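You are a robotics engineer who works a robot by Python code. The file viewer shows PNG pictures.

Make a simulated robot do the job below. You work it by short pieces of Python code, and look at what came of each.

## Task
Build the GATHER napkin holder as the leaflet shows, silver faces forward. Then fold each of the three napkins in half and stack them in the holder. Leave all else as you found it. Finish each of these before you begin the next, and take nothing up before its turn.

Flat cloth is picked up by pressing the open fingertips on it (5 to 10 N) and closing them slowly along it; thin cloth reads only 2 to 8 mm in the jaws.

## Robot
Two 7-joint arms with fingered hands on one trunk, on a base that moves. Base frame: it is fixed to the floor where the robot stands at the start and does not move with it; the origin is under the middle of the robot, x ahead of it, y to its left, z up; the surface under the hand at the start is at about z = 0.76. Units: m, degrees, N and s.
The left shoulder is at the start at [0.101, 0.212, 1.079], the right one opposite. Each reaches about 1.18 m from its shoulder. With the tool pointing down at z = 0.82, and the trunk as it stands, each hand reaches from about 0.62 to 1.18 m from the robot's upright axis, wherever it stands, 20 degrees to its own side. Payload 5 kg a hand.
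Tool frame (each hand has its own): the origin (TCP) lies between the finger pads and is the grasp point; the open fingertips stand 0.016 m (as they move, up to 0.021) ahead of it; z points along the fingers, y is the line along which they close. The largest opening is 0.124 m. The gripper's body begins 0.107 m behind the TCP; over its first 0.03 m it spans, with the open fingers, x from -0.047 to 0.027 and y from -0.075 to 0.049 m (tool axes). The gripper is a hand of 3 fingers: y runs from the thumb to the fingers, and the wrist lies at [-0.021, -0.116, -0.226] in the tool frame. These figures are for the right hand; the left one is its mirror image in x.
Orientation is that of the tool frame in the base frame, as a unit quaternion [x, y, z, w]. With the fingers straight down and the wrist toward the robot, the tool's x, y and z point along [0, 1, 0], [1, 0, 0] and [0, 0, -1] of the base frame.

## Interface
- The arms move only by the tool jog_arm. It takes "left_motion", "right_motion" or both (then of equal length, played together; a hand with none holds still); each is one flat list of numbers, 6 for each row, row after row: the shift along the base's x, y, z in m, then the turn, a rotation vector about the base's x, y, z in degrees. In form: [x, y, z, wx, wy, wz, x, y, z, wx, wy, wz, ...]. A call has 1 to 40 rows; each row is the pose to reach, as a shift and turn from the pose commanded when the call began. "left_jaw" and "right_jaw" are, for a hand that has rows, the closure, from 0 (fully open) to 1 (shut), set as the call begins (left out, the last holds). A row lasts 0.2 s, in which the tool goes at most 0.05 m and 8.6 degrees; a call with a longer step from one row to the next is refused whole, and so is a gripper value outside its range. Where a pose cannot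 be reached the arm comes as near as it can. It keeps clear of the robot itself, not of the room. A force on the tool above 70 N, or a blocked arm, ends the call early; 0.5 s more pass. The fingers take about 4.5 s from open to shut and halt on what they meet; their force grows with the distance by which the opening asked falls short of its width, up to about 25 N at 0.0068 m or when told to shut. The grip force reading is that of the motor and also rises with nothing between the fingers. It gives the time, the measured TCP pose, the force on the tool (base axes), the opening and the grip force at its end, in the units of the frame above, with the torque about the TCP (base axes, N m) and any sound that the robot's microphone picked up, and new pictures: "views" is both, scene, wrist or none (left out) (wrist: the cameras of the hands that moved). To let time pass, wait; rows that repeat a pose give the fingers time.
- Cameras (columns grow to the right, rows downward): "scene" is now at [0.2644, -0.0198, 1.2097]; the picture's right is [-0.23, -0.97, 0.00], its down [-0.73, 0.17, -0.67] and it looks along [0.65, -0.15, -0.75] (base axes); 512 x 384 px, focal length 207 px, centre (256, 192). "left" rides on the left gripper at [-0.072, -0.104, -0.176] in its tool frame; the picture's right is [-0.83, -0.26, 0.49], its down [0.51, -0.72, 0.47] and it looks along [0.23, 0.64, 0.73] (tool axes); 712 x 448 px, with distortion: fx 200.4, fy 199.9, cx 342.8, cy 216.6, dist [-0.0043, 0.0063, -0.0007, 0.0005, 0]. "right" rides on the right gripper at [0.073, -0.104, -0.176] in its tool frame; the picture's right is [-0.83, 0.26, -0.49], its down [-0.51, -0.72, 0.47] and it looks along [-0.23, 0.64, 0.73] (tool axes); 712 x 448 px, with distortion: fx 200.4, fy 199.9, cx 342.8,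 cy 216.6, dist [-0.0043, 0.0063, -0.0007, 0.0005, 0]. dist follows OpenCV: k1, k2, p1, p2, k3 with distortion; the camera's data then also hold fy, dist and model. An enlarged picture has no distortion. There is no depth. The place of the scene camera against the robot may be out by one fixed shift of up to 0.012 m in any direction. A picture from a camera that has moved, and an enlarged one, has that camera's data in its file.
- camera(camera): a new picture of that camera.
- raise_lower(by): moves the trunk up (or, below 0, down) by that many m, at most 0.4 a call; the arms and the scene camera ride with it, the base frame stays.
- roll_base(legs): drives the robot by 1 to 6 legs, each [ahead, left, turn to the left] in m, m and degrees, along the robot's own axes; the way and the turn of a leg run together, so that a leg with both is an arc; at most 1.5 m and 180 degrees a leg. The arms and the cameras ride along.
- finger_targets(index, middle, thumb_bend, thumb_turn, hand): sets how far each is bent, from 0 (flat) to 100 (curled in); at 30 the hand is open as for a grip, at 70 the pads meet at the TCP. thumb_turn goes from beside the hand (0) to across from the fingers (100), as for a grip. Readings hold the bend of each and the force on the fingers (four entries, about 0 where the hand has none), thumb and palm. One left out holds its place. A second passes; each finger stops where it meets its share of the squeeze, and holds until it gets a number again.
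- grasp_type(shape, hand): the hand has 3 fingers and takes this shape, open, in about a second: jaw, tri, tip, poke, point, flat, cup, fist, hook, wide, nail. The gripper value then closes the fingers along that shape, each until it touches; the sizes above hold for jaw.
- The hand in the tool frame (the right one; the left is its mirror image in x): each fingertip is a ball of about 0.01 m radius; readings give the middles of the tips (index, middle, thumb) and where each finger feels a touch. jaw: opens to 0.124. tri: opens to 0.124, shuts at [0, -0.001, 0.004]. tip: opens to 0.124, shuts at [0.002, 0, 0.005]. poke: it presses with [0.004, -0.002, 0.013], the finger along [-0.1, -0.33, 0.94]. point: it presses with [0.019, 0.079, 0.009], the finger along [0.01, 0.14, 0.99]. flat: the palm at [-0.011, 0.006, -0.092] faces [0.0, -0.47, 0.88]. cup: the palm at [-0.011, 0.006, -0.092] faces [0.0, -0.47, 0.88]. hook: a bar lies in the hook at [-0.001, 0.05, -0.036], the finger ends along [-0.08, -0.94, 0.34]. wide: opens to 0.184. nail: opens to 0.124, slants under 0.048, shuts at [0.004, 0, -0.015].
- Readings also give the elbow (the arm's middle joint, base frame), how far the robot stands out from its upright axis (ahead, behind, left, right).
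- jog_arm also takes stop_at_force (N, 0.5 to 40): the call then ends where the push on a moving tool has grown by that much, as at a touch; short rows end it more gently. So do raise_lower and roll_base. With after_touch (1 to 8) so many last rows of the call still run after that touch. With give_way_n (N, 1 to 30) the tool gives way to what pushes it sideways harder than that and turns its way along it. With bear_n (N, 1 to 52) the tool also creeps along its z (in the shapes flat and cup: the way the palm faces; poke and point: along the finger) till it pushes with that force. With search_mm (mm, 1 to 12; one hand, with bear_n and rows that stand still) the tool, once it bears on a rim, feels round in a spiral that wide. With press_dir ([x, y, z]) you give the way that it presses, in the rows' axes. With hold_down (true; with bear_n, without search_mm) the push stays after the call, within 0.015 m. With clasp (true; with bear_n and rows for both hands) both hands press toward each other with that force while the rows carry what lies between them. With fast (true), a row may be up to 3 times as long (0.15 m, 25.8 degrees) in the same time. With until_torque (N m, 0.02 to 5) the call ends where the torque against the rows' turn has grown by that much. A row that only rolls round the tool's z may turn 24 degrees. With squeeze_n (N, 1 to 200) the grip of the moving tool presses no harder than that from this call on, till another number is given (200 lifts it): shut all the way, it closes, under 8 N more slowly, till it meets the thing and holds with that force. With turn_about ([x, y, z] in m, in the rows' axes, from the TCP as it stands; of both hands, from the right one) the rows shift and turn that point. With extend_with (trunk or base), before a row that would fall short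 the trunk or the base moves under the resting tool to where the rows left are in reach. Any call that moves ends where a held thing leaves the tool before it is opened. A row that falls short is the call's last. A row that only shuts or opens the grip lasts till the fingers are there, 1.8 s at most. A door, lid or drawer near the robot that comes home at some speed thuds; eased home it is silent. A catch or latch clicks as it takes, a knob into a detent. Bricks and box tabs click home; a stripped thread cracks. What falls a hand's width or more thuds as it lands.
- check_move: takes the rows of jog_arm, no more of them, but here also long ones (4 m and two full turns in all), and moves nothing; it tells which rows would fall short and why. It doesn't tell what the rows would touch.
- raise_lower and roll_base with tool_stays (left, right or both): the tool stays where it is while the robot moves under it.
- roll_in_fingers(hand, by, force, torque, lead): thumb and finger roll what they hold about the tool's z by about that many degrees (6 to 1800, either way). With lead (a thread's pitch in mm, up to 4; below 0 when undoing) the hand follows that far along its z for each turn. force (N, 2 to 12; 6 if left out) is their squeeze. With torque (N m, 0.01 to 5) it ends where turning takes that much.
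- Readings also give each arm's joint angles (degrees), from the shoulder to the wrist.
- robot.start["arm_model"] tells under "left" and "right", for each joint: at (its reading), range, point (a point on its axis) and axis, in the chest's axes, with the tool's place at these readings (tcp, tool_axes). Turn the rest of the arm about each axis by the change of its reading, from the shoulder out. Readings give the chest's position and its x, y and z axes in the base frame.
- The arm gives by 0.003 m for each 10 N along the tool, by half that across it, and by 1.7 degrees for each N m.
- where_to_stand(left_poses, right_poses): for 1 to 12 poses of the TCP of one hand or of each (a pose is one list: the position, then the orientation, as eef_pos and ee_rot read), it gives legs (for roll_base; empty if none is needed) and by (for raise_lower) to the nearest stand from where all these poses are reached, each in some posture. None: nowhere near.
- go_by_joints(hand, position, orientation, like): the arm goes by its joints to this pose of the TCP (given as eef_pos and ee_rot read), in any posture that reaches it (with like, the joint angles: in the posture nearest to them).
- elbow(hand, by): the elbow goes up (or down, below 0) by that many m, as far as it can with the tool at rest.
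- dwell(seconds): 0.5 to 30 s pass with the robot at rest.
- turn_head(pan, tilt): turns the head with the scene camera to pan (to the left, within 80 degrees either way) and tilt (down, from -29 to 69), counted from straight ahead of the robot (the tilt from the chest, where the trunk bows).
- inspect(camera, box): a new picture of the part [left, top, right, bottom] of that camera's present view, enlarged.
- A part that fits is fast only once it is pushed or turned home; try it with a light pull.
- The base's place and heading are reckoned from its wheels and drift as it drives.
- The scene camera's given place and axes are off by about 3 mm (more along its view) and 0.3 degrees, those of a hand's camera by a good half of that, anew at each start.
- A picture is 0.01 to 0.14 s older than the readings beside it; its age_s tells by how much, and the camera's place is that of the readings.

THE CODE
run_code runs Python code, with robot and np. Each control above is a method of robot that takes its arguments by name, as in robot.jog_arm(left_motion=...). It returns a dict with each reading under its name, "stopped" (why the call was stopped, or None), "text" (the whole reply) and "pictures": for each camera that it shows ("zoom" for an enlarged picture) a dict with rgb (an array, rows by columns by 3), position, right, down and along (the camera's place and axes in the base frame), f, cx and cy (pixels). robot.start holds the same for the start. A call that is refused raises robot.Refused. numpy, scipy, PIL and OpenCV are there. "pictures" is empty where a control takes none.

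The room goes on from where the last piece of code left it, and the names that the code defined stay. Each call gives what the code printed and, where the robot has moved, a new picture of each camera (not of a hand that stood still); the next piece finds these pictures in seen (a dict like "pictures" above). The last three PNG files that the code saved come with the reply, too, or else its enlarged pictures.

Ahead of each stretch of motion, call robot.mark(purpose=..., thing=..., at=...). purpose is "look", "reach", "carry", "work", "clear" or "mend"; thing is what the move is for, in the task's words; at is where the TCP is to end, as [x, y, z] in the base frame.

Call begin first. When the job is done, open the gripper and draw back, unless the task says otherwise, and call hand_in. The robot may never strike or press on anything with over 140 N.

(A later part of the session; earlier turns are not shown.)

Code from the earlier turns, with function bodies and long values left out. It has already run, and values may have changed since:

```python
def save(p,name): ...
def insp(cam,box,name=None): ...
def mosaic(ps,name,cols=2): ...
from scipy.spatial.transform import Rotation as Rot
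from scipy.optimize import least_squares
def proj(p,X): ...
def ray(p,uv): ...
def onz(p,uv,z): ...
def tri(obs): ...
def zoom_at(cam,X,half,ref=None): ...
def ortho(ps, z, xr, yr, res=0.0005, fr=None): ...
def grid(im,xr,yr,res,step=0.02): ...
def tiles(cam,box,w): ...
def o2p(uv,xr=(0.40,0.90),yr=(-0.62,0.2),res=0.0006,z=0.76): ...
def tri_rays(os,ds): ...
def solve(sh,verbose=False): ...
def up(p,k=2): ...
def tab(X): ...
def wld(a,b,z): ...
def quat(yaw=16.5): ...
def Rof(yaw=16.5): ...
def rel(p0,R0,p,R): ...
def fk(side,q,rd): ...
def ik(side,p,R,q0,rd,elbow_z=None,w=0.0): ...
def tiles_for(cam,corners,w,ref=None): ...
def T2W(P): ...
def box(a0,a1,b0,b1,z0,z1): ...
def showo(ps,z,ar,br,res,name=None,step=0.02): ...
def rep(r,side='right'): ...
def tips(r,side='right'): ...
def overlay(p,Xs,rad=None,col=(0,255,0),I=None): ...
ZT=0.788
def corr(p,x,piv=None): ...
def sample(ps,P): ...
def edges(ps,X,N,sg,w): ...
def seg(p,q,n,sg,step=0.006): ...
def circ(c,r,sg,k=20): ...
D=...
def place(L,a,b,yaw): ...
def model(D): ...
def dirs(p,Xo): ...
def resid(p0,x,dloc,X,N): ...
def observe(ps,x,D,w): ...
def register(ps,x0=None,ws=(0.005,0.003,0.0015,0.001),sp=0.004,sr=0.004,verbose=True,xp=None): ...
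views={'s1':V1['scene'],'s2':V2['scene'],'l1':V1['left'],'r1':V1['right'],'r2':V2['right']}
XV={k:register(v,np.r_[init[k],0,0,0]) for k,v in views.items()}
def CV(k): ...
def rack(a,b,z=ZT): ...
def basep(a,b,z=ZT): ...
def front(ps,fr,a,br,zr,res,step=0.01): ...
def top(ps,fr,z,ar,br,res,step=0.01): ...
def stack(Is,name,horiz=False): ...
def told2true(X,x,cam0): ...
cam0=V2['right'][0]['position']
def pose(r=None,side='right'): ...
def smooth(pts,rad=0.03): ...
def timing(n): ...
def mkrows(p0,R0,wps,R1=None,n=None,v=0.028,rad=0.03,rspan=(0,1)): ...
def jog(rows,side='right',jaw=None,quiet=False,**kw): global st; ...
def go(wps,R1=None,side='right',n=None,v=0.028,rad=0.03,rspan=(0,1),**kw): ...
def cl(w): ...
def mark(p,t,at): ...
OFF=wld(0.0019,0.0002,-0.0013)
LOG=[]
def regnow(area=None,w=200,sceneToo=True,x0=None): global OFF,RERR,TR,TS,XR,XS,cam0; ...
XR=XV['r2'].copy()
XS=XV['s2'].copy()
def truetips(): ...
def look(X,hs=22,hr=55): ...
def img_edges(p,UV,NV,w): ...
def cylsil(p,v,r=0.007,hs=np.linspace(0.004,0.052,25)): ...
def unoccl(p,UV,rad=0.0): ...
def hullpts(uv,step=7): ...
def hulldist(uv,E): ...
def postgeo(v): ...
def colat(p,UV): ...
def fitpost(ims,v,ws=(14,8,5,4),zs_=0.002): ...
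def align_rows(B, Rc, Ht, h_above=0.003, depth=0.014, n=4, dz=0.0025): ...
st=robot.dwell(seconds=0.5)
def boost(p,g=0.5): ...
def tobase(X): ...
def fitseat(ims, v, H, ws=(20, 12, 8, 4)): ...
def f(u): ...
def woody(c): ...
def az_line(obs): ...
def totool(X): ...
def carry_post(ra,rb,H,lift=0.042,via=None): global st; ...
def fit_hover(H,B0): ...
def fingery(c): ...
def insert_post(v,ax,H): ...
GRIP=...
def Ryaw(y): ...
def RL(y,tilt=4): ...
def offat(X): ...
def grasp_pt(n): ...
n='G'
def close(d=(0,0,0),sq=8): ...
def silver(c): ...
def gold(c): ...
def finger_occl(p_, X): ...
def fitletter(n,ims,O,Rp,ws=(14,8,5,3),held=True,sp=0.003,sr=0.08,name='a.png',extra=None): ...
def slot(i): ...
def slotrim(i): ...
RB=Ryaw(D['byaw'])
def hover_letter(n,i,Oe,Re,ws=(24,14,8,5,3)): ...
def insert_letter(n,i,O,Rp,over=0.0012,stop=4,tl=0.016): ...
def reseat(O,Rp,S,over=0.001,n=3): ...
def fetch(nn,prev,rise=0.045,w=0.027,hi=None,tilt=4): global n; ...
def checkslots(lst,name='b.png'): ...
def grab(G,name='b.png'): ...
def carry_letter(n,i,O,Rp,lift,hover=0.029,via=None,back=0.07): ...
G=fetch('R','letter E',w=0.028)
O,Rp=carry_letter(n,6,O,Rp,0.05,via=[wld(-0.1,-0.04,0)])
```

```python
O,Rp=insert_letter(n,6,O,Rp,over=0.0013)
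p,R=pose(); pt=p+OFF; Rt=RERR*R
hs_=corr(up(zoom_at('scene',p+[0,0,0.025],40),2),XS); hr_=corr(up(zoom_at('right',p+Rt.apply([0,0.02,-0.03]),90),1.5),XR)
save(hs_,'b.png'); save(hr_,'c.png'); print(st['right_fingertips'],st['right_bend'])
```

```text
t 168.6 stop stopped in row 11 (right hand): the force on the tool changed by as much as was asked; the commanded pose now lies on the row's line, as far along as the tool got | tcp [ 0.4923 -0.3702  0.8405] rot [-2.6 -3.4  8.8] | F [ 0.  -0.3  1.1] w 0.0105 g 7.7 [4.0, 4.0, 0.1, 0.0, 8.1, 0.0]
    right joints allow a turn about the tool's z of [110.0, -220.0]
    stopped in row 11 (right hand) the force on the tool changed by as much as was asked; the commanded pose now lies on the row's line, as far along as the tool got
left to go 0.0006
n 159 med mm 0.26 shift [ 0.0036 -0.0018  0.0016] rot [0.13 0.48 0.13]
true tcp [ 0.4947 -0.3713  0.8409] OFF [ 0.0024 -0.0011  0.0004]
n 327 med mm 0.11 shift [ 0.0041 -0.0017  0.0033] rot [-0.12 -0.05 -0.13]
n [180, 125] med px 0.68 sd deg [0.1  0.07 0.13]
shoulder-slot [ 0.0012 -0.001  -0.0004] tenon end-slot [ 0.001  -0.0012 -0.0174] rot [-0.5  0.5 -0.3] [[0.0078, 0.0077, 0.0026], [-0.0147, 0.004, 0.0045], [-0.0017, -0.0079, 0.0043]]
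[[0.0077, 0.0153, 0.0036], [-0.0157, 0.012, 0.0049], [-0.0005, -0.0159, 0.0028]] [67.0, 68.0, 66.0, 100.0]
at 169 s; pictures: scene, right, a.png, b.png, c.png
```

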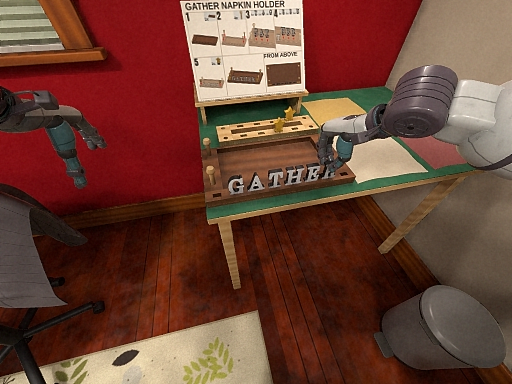

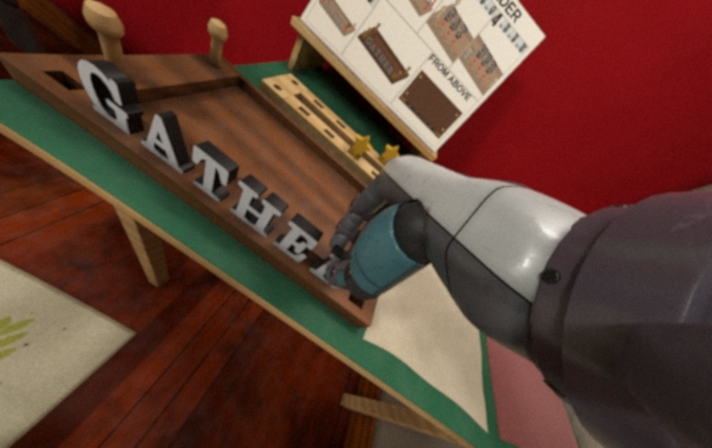

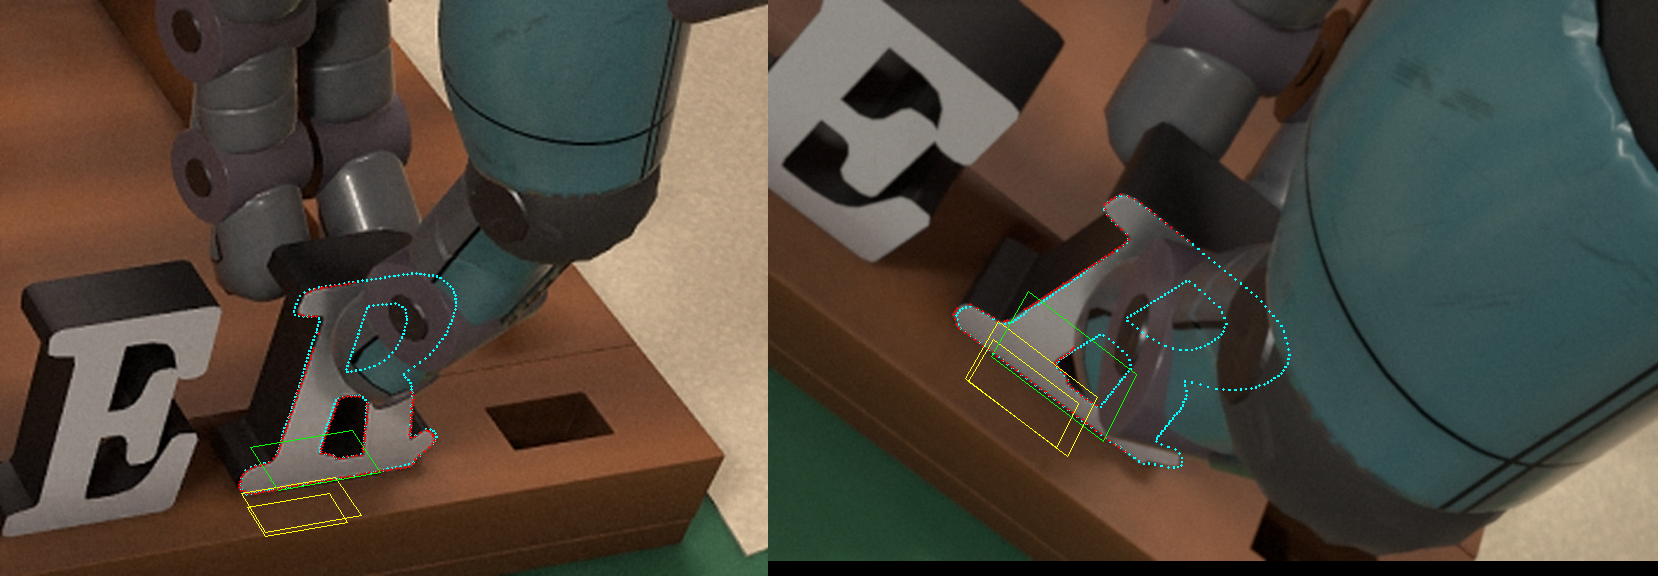

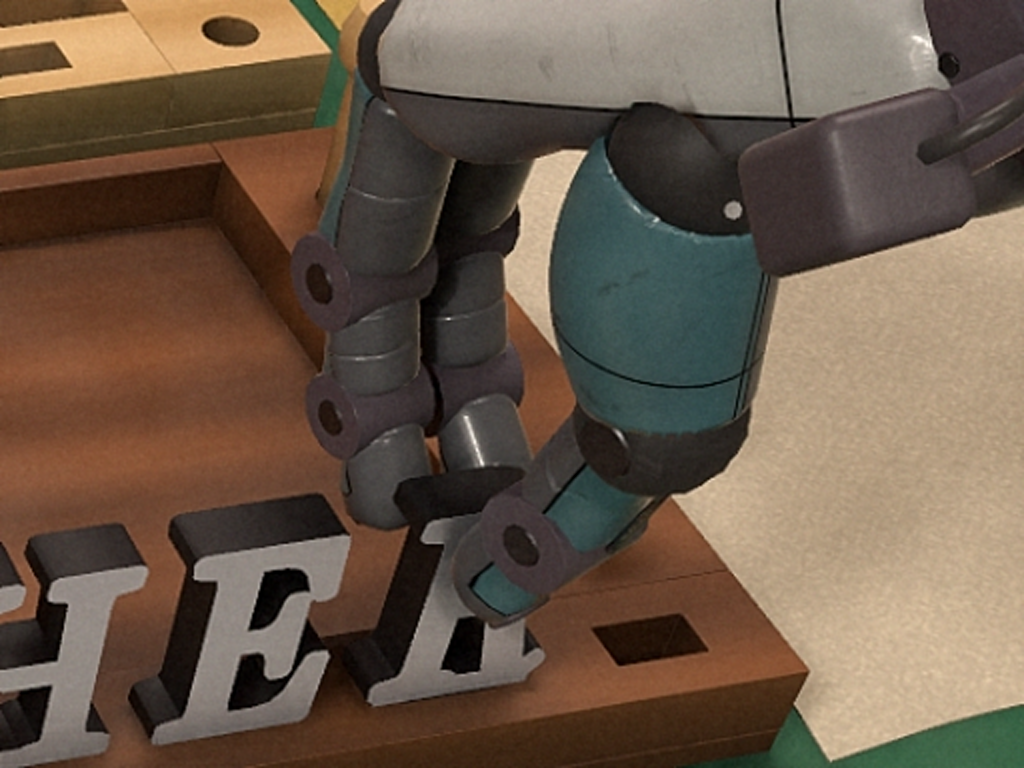

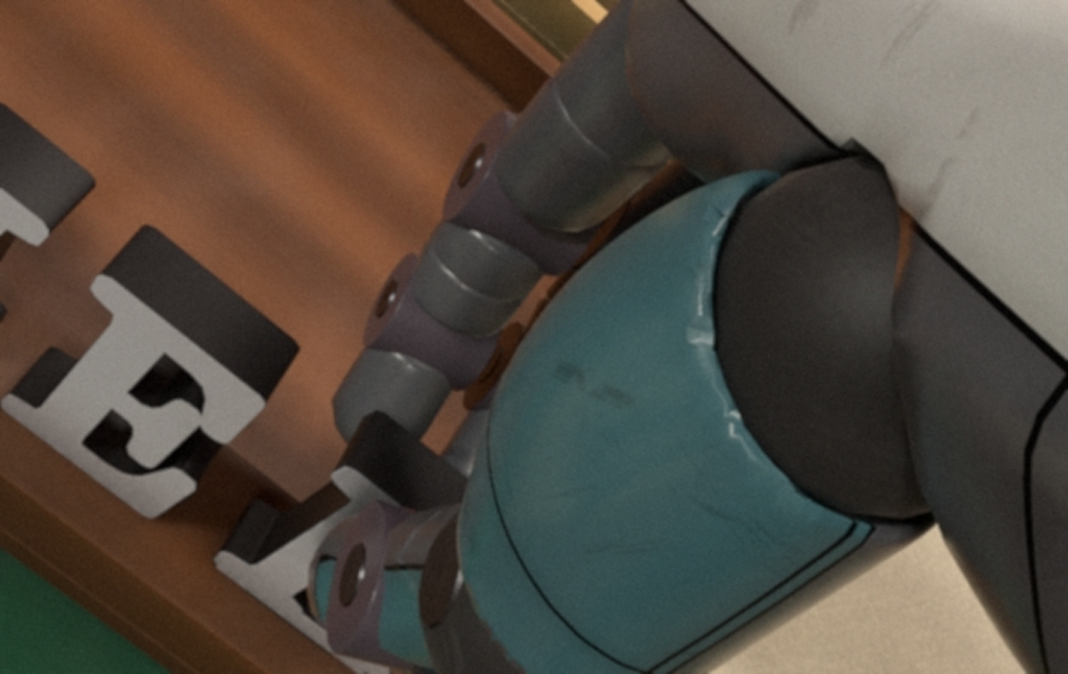

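```python
for nm,a_,b_ in (('PIP',(319,283),(473,167)),('DIP',(330,414),(387,298)),('thumbIP',(521,544),(353,572))):
    X,r_=tri([(hs_,a_),(hr_,b_)]); print(nm,totool(X),r_)
FILLED={1,2,3,4,5,6}
D.update(fr=-0.018,ib=0.17,inf=0.018)
def model(D):
    L=[]
    for i in range(8):
        if i in FILLED: continue
        b=(3.5-i)*D['sp']; w=D['sw']; d=D['sd']
        for sgn in (1,-1):
            L+=[(sgn*d,b+t*w,sgn,0,1) for t in np.linspace(-0.8,0.8,8)]+[(t*d,b+sgn*w,0,sgn,1) for t in np.linspace(-0.7,0.7,6)]
    L+=[(D['back'],t,1,0,0) for t in np.linspace(-0.21,0.21,40)]+[(D['inb'],t,1,0,0) for t in np.linspace(-0.16,0.16,30)]+[(D['fr'],t,1,0,0) for t in np.linspace(-0.215,0.215,70)]
    for sgn in (1,-1):
        L+=[(t,sgn*D['ib'],0,sgn,0) for t in np.linspace(0.025,0.2,25)]+[(t,sgn*D['bw'],0,sgn,0) for t in np.linspace(-0.014,0.21,35)]
    X1,N1,s1=place(L,D['ba'],D['bb'],D['byaw'])
    L=[(D['rd'],t,1,0,-1) for t in np.linspace(-0.185,0.185,50)]+[(-D['rd'],t,-1,0,-1) for t in np.linspace(-0.185,0.185,50)]
    for sgn in (1,-1):
        L+=[(t,sgn*D['rw'],0,sgn,0) for t in np.linspace(-0.047,0.047,20)]
        for a in (-D['rha'],D['rha']): L+=circ((a,sgn*D['rhb']),D['rhr'],1)
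    X2,N2,s2=place(L,D['ra'],D['rb'],D['ryaw'])
    return np.r_[X1,X2],np.r_[N1,N2],np.r_[s1,s2]
fr2=['fr','ib','inb','bw']; obs={k:observe(views[k],XV[k],D,0.0012) for k in ('s1','r1','r2','l1')}
def f(v):
    DD=dict(D); DD.update(dict(zip(fr2,v))); X,N,sg=model(DD)
    return np.concatenate([resid(views[k][0],XV[k],dl,X[ok],N[ok])/0.0003 for k,(dl,ok) in obs.items()])
v=least_squares(f,[D[k] for k in fr2],loss='cauchy',x_scale=0.001).x; D.update(dict(zip(fr2,v))); print(v)
XR=np.r_[wld(0.003,-0.002,0.001),wld(*np.radians([0.15,0.48,0.1]))]
regnow(); O,Rp=hover_letter(n,6,slot(6),RB,ws=(8,5,3))
```

```text
PIP [ 0.0237  0.0375 -0.0388] [0. 0.]
DIP [ 0.0213  0.0261 -0.0106] [0.0001 0.0001]
thumbIP [ 0.0137 -0.0286 -0.0182] [0.0003 0.0003]
[-0.01802682  0.17003936  0.20658987  0.21991199]
n 315 med mm 0.17 shift [ 0.003  -0.0006  0.0015] rot [0.02 0.41 0.02]
true tcp [ 0.4941 -0.3707  0.8411] OFF [ 0.0018 -0.0006  0.0006]
n 476 med mm 0.1 shift [ 0.004  -0.0019  0.0031] rot [-0.11 -0.06 -0.12]
n [183, 132] med px 0.6 sd deg [0.09 0.07 0.13]
shoulder-slot [ 0.0001 -0.0001  0.0008] tenon end-slot [ 0.     -0.0002 -0.0162] rot [-0.4  0.2 -0.2] [[0.0078, 0.0077, 0.0026], [-0.0147, 0.004, 0.0045], [-0.0017, -0.0079, 0.0043]]
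at 169 s; pictures: a.png
```

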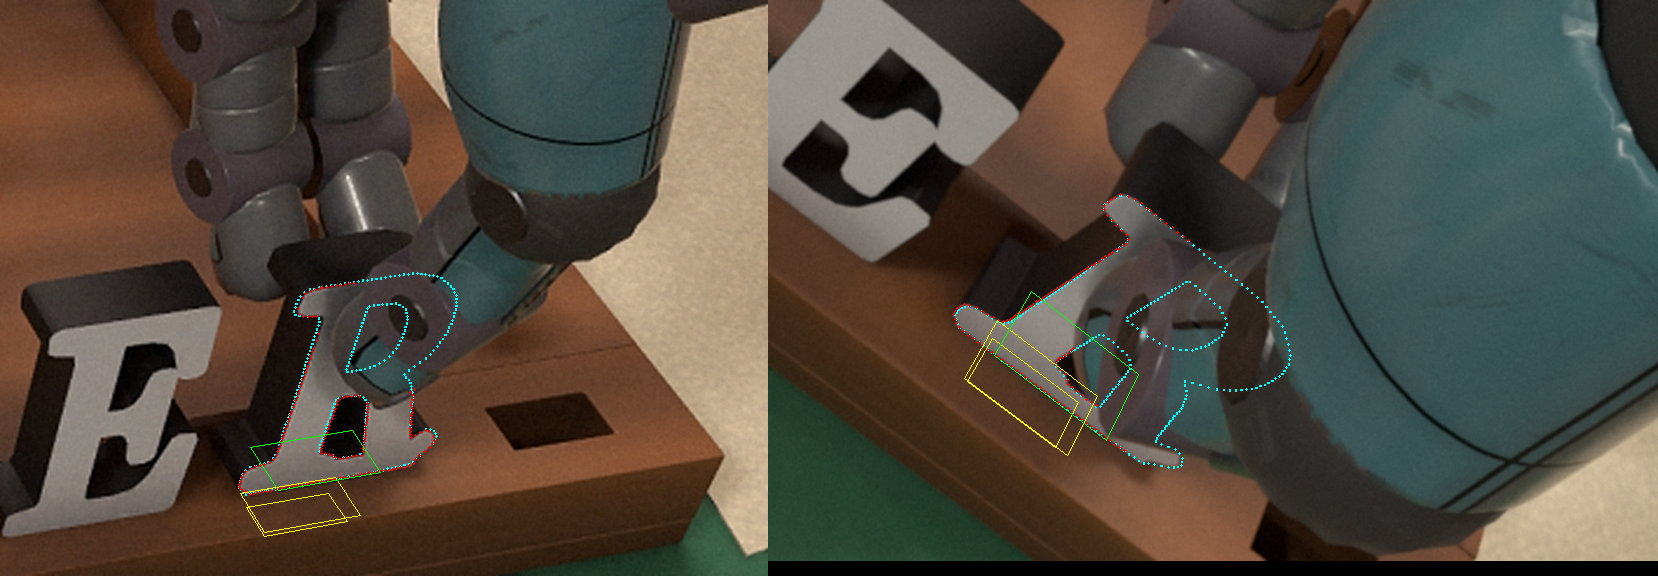

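```python
GRIP['S1']=GRIP['S2']=(0.0015,0.034)
G=fetch('S1','letter R',w=0.028,tilt=9)
checkslots([('E',5),('R',6)],'c.png')
assert np.linalg.norm(totool(G))<0.003 and np.linalg.norm(st['right_force'])<1.2
O,Rp=grab(G)
```

```text
t 173.6 stop None | tcp [ 0.7615 -0.3095  0.8264] rot [-0.2 -9.1  0.6] | F [-0.  -0.1  0.2] w 0.028 g 0.0 [0.1, 0.1, 0.1, 0.0, 0.1, 0.1]
    right joints allow a turn about the tool's z of [140.0, -190.0]
n 216 med mm 0.1 shift [ 0.0023 -0.0017  0.    ] rot [0.26 0.37 0.13]
true tcp [ 0.7629 -0.3102  0.8252] OFF [ 0.0014 -0.0007 -0.0012]
n 482 med mm 0.1 shift [ 0.0041 -0.0022  0.0031] rot [-0.11 -0.06 -0.11]
grip point in tool [ 0.0003  0.0006 -0.0002] [[0.0079, 0.0227, 0.0052], [-0.0156, 0.0234, 0.0049], [-0.0002, -0.0254, 0.0027]]
n [320] med px 0.47 sd deg [0.11 0.11 0.14]
E shoulder-slot [-0.0002  0.0001 -0.0001] rot [0.8 1.2 0.5]
n [298] med px 0.48 sd deg [0.1  0.11 0.14]
R shoulder-slot [ 0.0001 -0.      0.0007] rot [0.5 0.5 0.4]
t 175.8 stop None | tcp [ 0.7625 -0.3092  0.8268] rot [-0.3 -9.2  0.6] | F [-0.2 -0.  -0.1] w 0.0107 g 8.6 [3.6, 2.8, 0.0, 0.0, 6.6, 0.0]
    right joints allow a turn about the tool's z of [140.0, -190.0]
[[0.0082, 0.0148, 0.0045], [-0.0157, 0.0141, 0.0045], [-0.0003, -0.016, 0.0027]] [[0.0096, 0.0062, 0.0037], [-0.0147, 0.0065, 0.0028], [-0.0001, -0.0076, 0.0048]]
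n 233 med mm 0.1 shift [ 0.0022 -0.0017  0.0001] rot [0.25 0.38 0.12]
true tcp [ 0.7638 -0.31    0.8257] OFF [ 0.0013 -0.0008 -0.0011]
n [67, 60] med px 0.48 sd deg [0.15 0.1  0.35]
shift [0.0005 0.001  0.0003] rot [ 1.5  1.6 -3.1]
at 176 s; pictures: scene, right, c.png, b.png
```

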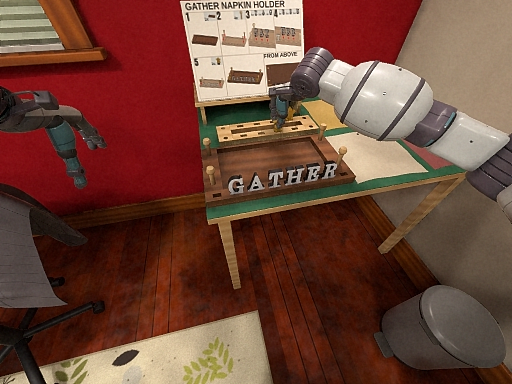

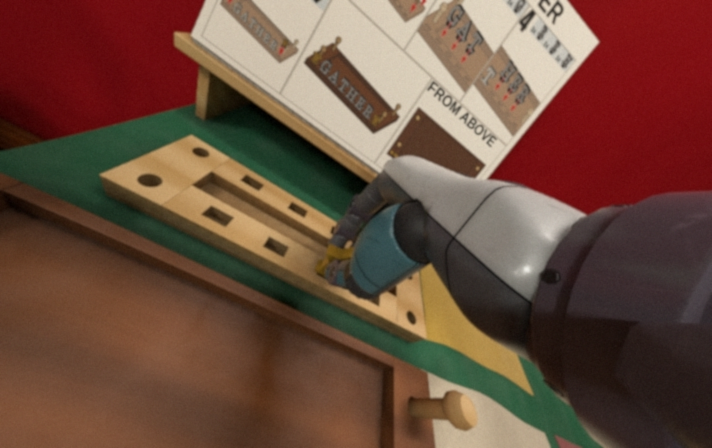

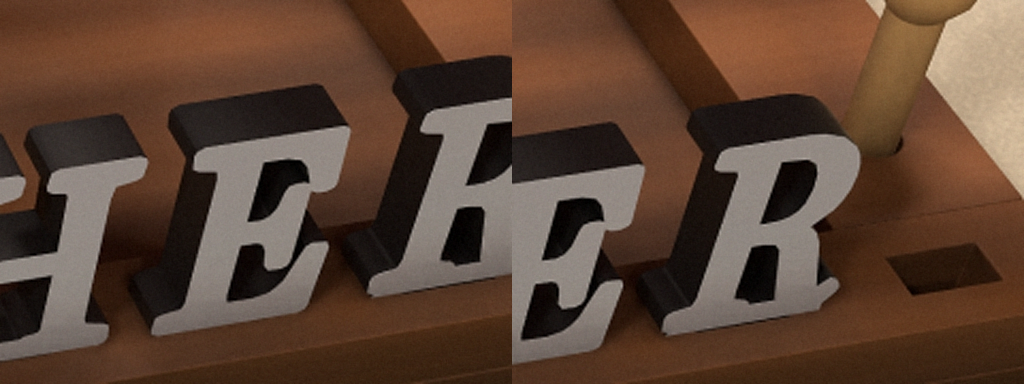

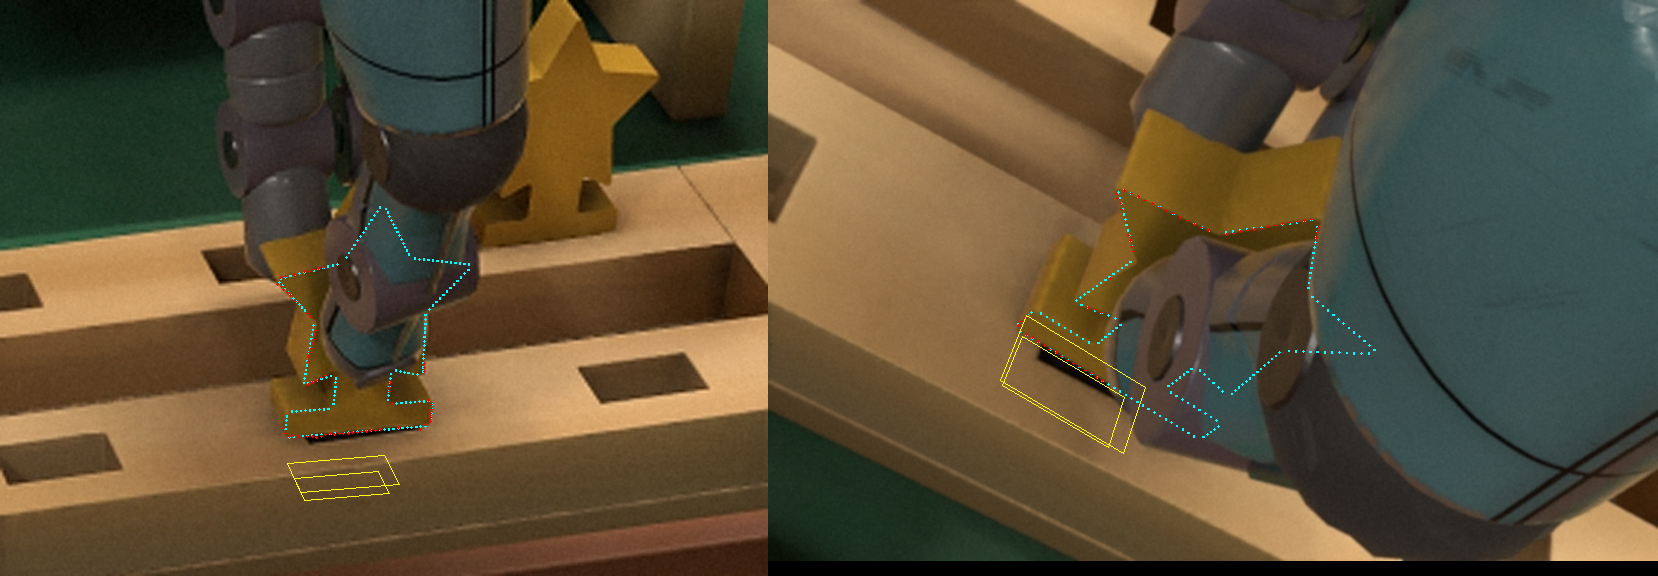

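```python
def carry_star(n,i,O,Rp,hover=0.029):
    p,R=pose(); tcp=p+OFF; Rc=RB*Rp.inv(); S=slot(i)
    tt=S+wld(-0.002,0,hover)-Rc.apply(O-tcp); t=tt-offat(tt)
    zt=p[2]+0.092
    rows=mkrows(p,R,[p+[0,0,0.06],np.r_[(p+(t-p)*0.45)[:2],zt],np.r_[t[:2],zt],t],Rc*R,rad=[0.03,0.05,0.022],v=0.025,rspan=(0.2,0.8))
    c=robot.check_move(right_motion=list(rows.ravel())); print(c['text']); assert 'every row' in c['text']
    mark('carry','star',t-[0,0,hover]); jog(rows)
    regnow()
    return hover_letter(n,i,pose()[0]+OFF+Rc.apply(O-tcp),RB,ws=(16,10,6,4,3))
O,Rp=carry_star(n,0,O,Rp)
save(zoom_at('left',slot(0)+wld(0.025,0,0.05),110),'b.png')
```

```text
every row is in reach
right fingertips at the last pose, as now bent (base frame): [[0.498, 0.105, 0.852], [0.506, 0.081, 0.852], [0.472, 0.086, 0.848]]
t 180.3 stop None | tcp [ 0.4925 -0.0505  0.8546] rot [ -1.2 -10.6   3. ] | F [-0.2  0.1  0. ] w 0.0107 g 8.2 [3.6, 2.8, 0.0, 0.0, 6.5, 0.0]
    right joints allow a turn about the tool's z of [70.0, -260.0]
n 126 med mm 0.12 shift [ 0.0026 -0.0025 -0.0015] rot [0.02 0.21 0.06]
true tcp [ 0.4947 -0.0528  0.8525] OFF [ 0.0021 -0.0023 -0.0021]
n 91 med mm 0.1 shift [ 0.005  -0.0023  0.0015] rot [-0.1  -0.1  -0.11]
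n [47, 61] med px 0.47 sd deg [0.29 0.12 0.44]
shoulder-slot [-0.0031 -0.0004  0.0311] tenon end-slot [-0.0027 -0.0009  0.0141] rot [-1.7 -1.1 -2. ] [[0.0087, 0.0073, 0.0043], [-0.0153, 0.006, 0.0028], [0.0002, -0.0078, 0.0052]]
at 180 s; pictures: scene, right, a.png, b.png
```

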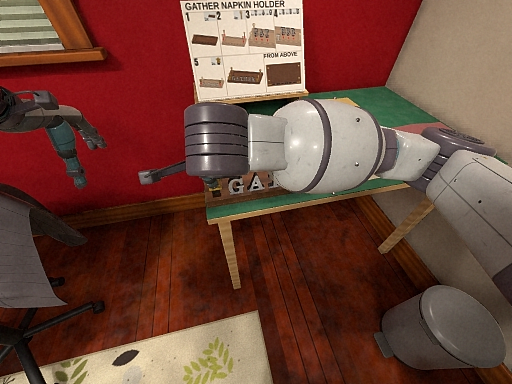

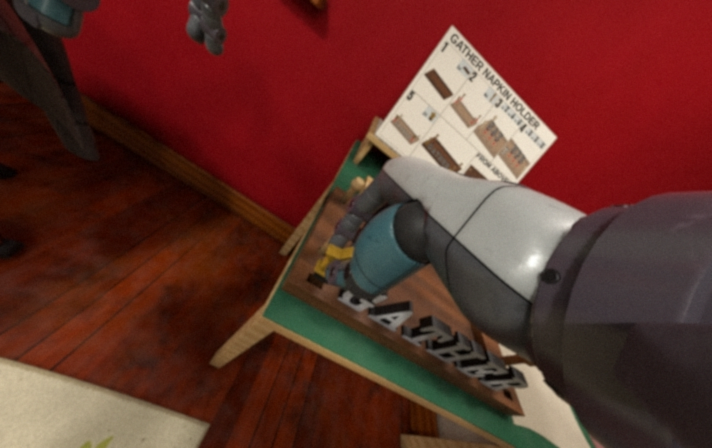

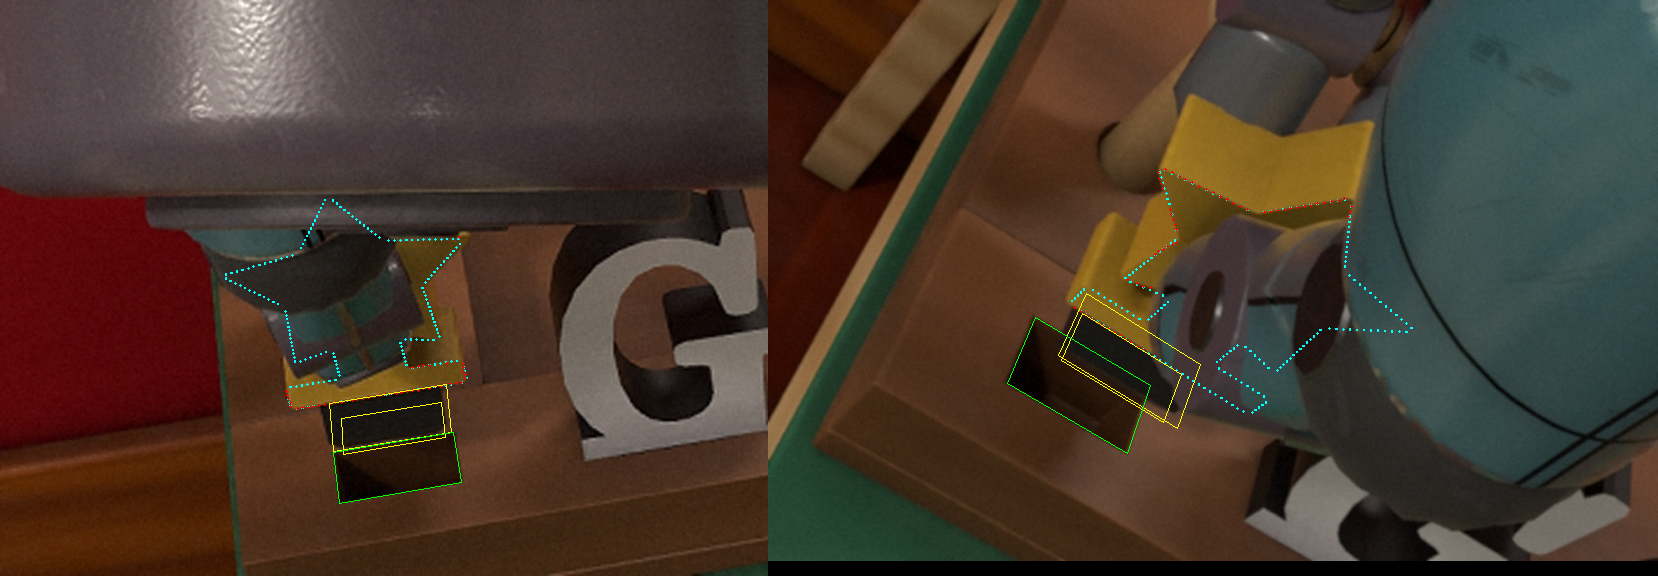

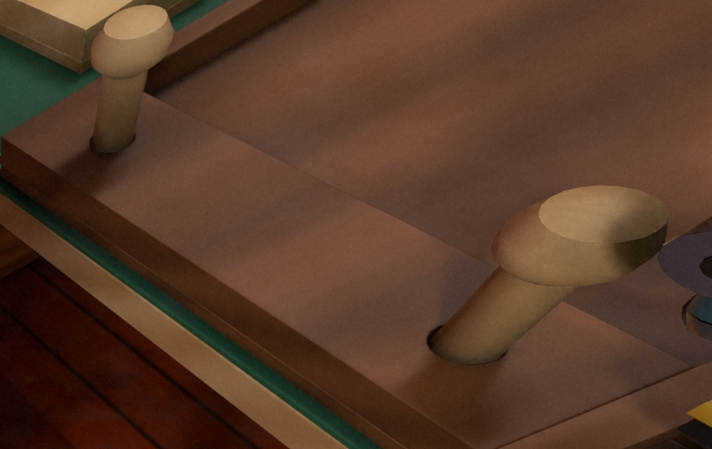

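```python
XS0=np.r_[wld(0.0041,-0.0019,0.0032),wld(*np.radians([-0.11,-0.06,-0.12]))]
def reg2(xr0,sp=0.0005,sr=0.001):
    global XR,XS,OFF,RERR
    XS=register(TS,XS0,ws=(0.001,),sp=0.0002,sr=0.0004); XR=register(TR,xr0,ws=(0.002,0.001,0.001),sp=sp,sr=sr)
    p,R=pose(); OFF=told2true(p,XR,cam0)-p; RERR=Rot.from_rotvec(XR[3:]); LOG[-1]=(tab(p),tab(OFF),np.degrees(tab(XR[3:]))); print('OFF',tab(OFF))
reg2(np.r_[wld(0.0022,-0.0016,0.001),wld(*np.radians([0.03,0.48,0.1]))])
O,Rp=hover_letter(n,0,O,Rp,ws=(10,6,4,3))
print('star in tool',totool(O),np.degrees(((RERR*pose()[1]).inv()*Rp*Rof(0)).as_rotvec()).round(1))
zr=corr(zoom_at('right',slot(2)+[0,0,0.02],110),XR); Is=[]
for n_,i in (('G',1),('A',2),('T',3)):
    O_,R_=fitletter(n_,[zr,corr(zoom_at('scene',slot(2)+[0,0,0.02],43),XS)],slot(i),RB,ws=(6,4,3),name='b.png'); print(n_,tab(O_-slot(i)),np.degrees((RB.inv()*R_).as_rotvec()).round(1))
```

```text
n 91 med mm 0.09 shift [ 0.0042 -0.002   0.0032] rot [-0.12 -0.05 -0.11]
n 131 med mm 0.1 shift [ 0.0024 -0.0021  0.    ] rot [-0.01  0.36  0.05]
OFF [ 0.0015 -0.002  -0.0008]
n [60, 57] med px 0.43 sd deg [0.27 0.11 0.43]
shoulder-slot [-0.0021 -0.0001  0.0301] tenon end-slot [-0.002  -0.0003  0.0131] rot [-0.6 -0.4 -0.9] [[0.0087, 0.0073, 0.0043], [-0.0153, 0.006, 0.0028], [0.0002, -0.0078, 0.0052]]
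star in tool [-0.0002 -0.0069  0.035 ] [9.9 0.5 4.2]
n [24, 296] med px 0.03 sd deg [0.17 0.2  0.31]
G [ 0.0006  0.     -0.0003] [0.2 0.9 0.2]
n [199, 250] med px 0.49 sd deg [0.16 0.19 0.2 ]
A [ 0.0006 -0.0001 -0.0004] [0.4 0.7 0. ]
n [250, 110] med px 0.49 sd deg [0.24 0.13 0.17]
T [ 0.0002 -0.     -0.0005] [ 0.7  0.5 -0.8]
at 180 s; pictures: a.png, b.png
```

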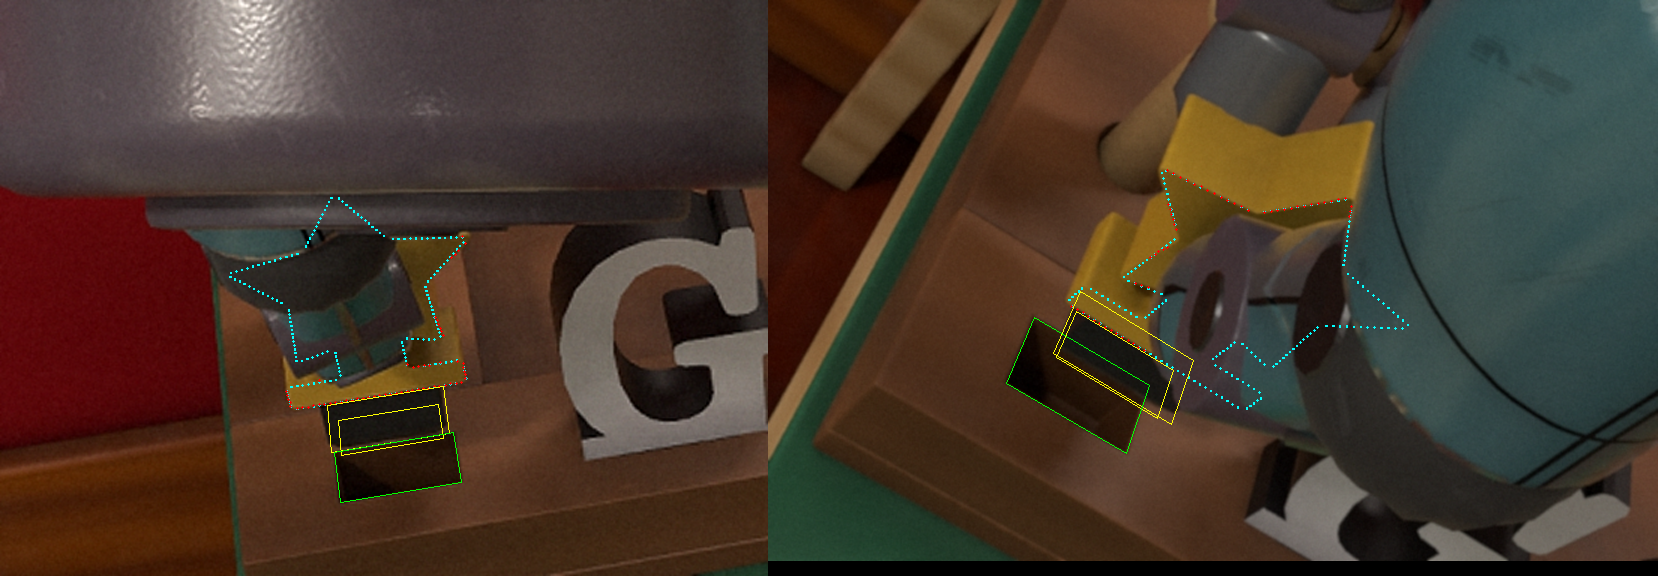

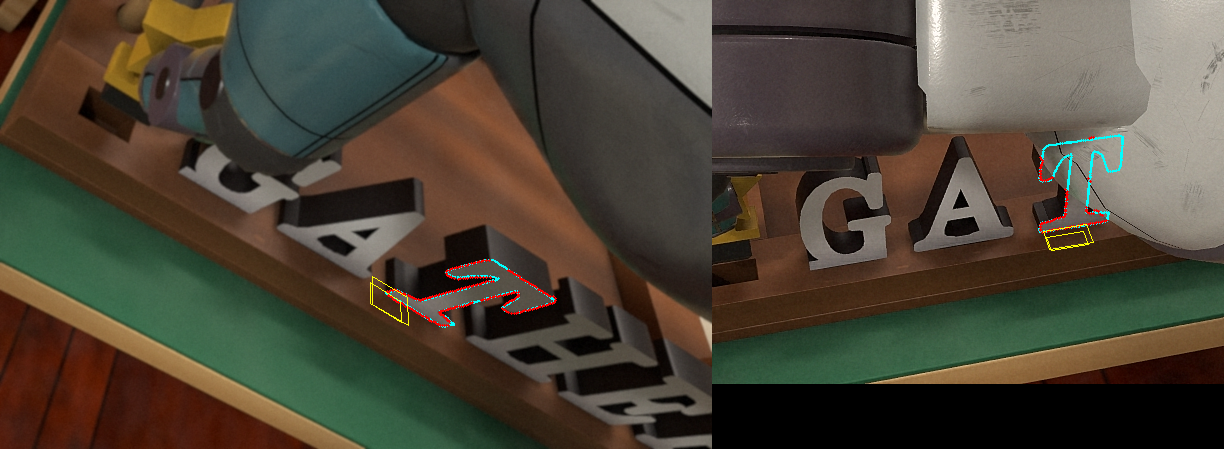

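```python
def regnow(area=None,w=200,sceneToo=True,x0=None):
    global XR,XS,cam0,OFF,RERR,TR,TS
    ref=robot.camera(camera='right')['pictures']['right']; cam0=ref['position']
    TR=tiles_for('right',area or box(0.47,0.86,-0.47,-0.02,ZT,ZT),w,ref)
    XR=register(TR,XR if x0 is None else x0,ws=(0.003,0.0015,0.001),sp=0.0006,sr=0.0012)
    p,R=pose(); OFF=told2true(p,XR,cam0)-p; RERR=Rot.from_rotvec(XR[3:])
    LOG.append((tab(p),tab(OFF),np.degrees(tab(XR[3:])))); print('true tcp',tab(p+OFF),'OFF',tab(OFF))
    if sceneToo:
        TS=tiles_for('scene',box(0.47,0.86,-0.47,-0.02,ZT,ZT),86); XS=register(TS,XS0,ws=(0.001,),sp=0.0002,sr=0.0004)
O,Rp=insert_letter(n,0,O-[0,0,0.0005],RB*Rot.from_rotvec((RB.inv()*Rp).as_rotvec()*0.6),over=0.0013)
save(zoom_at('left',slot(0)+wld(0.025,0,0.05),110),'b.png'); print(st['right_bend'])
```

```text
t 182.6 stop None | tcp [ 0.4943 -0.0505  0.8247] rot [ -1.1 -10.7   3.5] | F [ 0.  -0.3  3.7] w 0.0107 g 7.8 [3.7, 3.5, 0.0, 0.0, 7.1, 0.1]
    right joints allow a turn about the tool's z of [70.0, -260.0]
left to go -0.0003
n 100 med mm 0.11 shift [ 0.0025 -0.0017  0.0003] rot [-0.01  0.4   0.05]
true tcp [ 0.4958 -0.0521  0.824 ] OFF [ 0.0015 -0.0016 -0.0007]
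n 96 med mm 0.15 shift [ 0.0041 -0.0019  0.0032] rot [-0.11 -0.05 -0.13]
n [50, 62] med px 0.46 sd deg [0.27 0.12 0.42]
shoulder-slot [-0.0007  0.0004  0.0012] tenon end-slot [-0.0003  0.0001 -0.0158] rot [-0.7 -1.3 -0.3] [[0.0086, 0.0069, 0.0027], [-0.0142, 0.0069, 0.0026], [0.0005, -0.008, 0.0046]]
[67.0, 68.0, 66.0, 100.0]
at 183 s; pictures: scene, right, a.png, b.png
```

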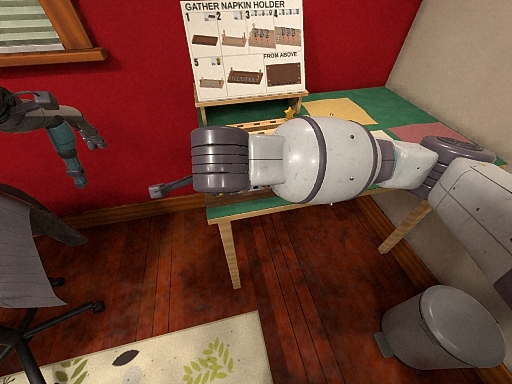

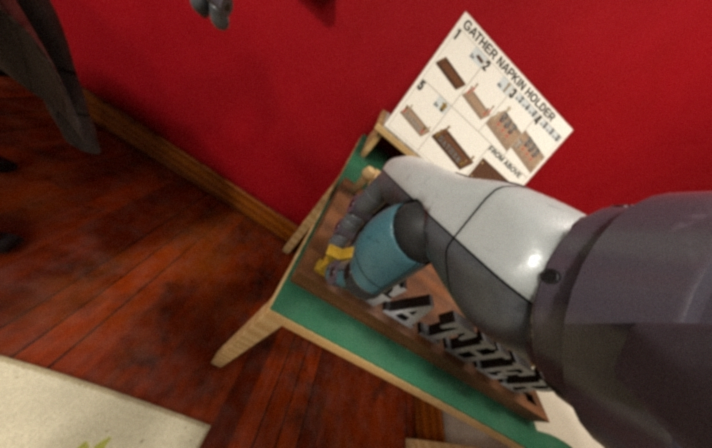

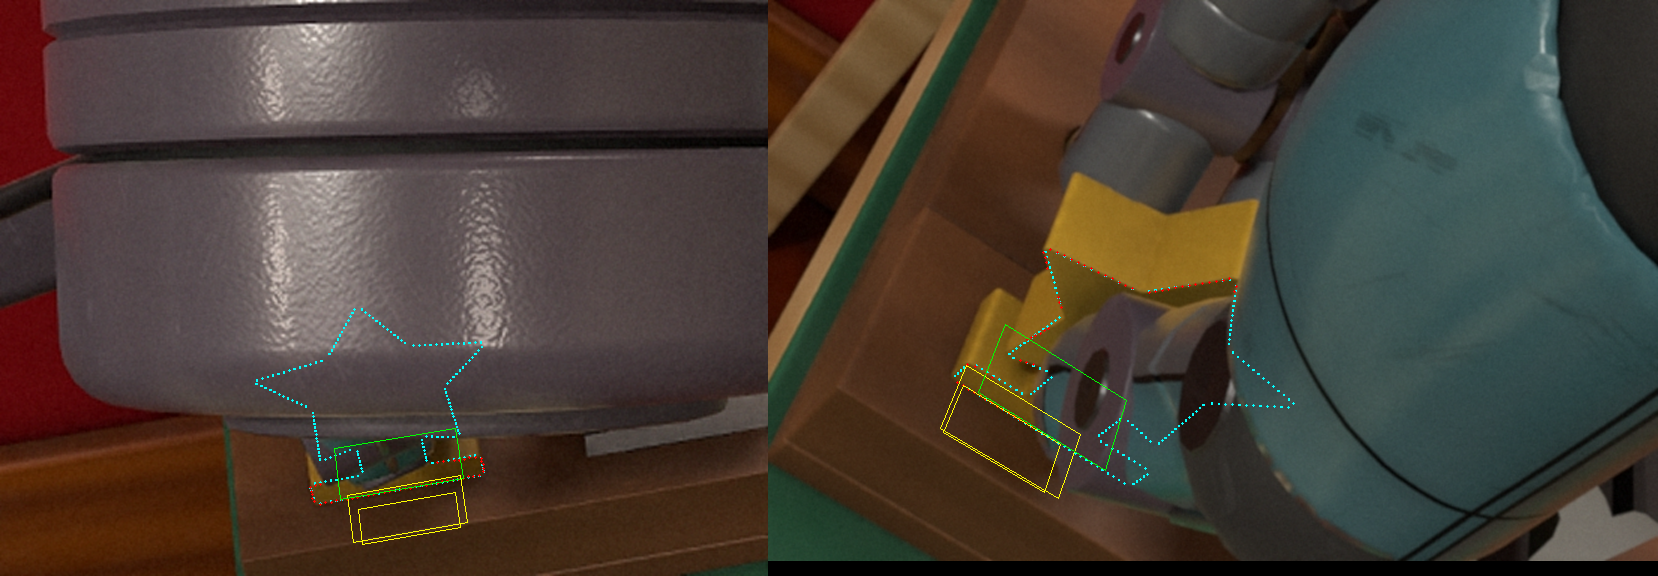

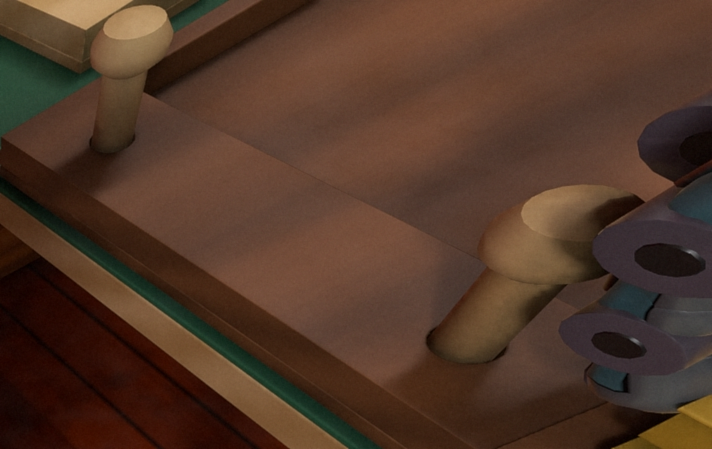

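```python
def release_by_thumb():
    global st
    b=st['right_bend']; mark('clear','star',pose()[0]+[0,0,0.05])
    st=robot.finger_targets(index=b[0]-1.5,middle=b[1]-1.5,thumb_bend=58,hand='right'); rep(st); print(st['right_fingertips'],st.get('right_touch'))
    p,R=pose(); jog([[0,0,z,0,0,0] for z in (0.004,0.013,0.026,0.04)])
release_by_thumb()
FILLED.add(0)
n='S2'; G=grasp_pt(n); g=G-offat(G); zt=ZT+0.1
p,R=pose(); mark('reach','star',g)
go([np.r_[p[:2],zt],np.r_[g[:2],zt],g],RL(0.5,11),v=0.026,rad=[0.02,0.02],rspan=(0.2,0.7),jaw=cl(0.028))
regnow(x0=np.r_[wld(0.002,-0.0015,-0.0006),wld(*np.radians([0.24,0.2,0.13]))]); print('grip point in tool',totool(G),st['right_fingertips'])
checkslots([('S1',0),('G',1)],'c.png')
Hp=basep(D['h1'],D['hb'])
zs4=corr(up(zoom_at('scene',Hp+[0,0,0.03],22),1.5),XS); zl4=corr(zoom_at('left',Hp+[0,0,0.03],70),XV['l1'])
v2,K,Is=fitseat([zs4,zl4],np.r_[Hp+wld(0,0,-0.018),0,0],Hp,ws=(20,12,8,4,4)); stack(Is,'b.png',True)
```

```text
t 183.6 stop None | tcp [ 0.4943 -0.0503  0.8233] rot [ -1.1 -10.6   3.5] | F [-0.1 -0.1  0.2] w 0.0338 g 0.1 [0.0, 0.0, 0.0, 0.0, 0.0, 0.0]
[[0.0089, 0.0165, 0.0047], [-0.017, 0.0162, 0.0043], [-0.0027, -0.0297, 0.003]] None
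t 184.8 stop None | tcp [ 0.4941 -0.0506  0.8632] rot [ -1.1 -10.7   3.5] | F [-0.2 -0.  -0.1] w 0.034 g 0.0 [0.1, 0.1, 0.1, 0.1, 0.0, 0.0]
    right joints allow a turn about the tool's z of [80.0, -260.0]
t 189.5 stop None | tcp [ 0.8304 -0.3747  0.8267] rot [  0.2 -10.9   0.5] | F [-0.1 -0.2  0.3] w 0.029 g 0.0 [0.0, 0.0, 0.0, 0.0, 0.0, 0.0]
    right joints allow a turn about the tool's z of [140.0, -100.0]
n 71 med mm 0.02 shift [ 0.0019 -0.0016 -0.0007] rot [0.25 0.21 0.1 ]
true tcp [ 0.8319 -0.3754  0.8252] OFF [ 0.0015 -0.0007 -0.0015]
n 469 med mm 0.1 shift [ 0.0041 -0.002   0.0033] rot [-0.12 -0.05 -0.12]
grip point in tool [ 0.     -0.0007 -0.0004] [[0.0092, 0.024, 0.0044], [-0.0149, 0.0233, 0.0037], [0.0, -0.0248, 0.0031]]
n [133] med px 0.49 sd deg [0.2  0.23 0.31]
S1 shoulder-slot [-0.0013  0.0003  0.0016] rot [0.1 0.3 0.5]
n [299] med px 0.47 sd deg [0.09 0.11 0.17]
G shoulder-slot [ 0.0004  0.     -0.    ] rot [0.1 0.8 0. ]
bottom-hole [-0.0001 -0.0004 -0.0172] tilt [-0.5  -0.04] knob [-0.0007 -0.0005  0.0498]
at 189 s; pictures: scene, right, c.png, b.png
```

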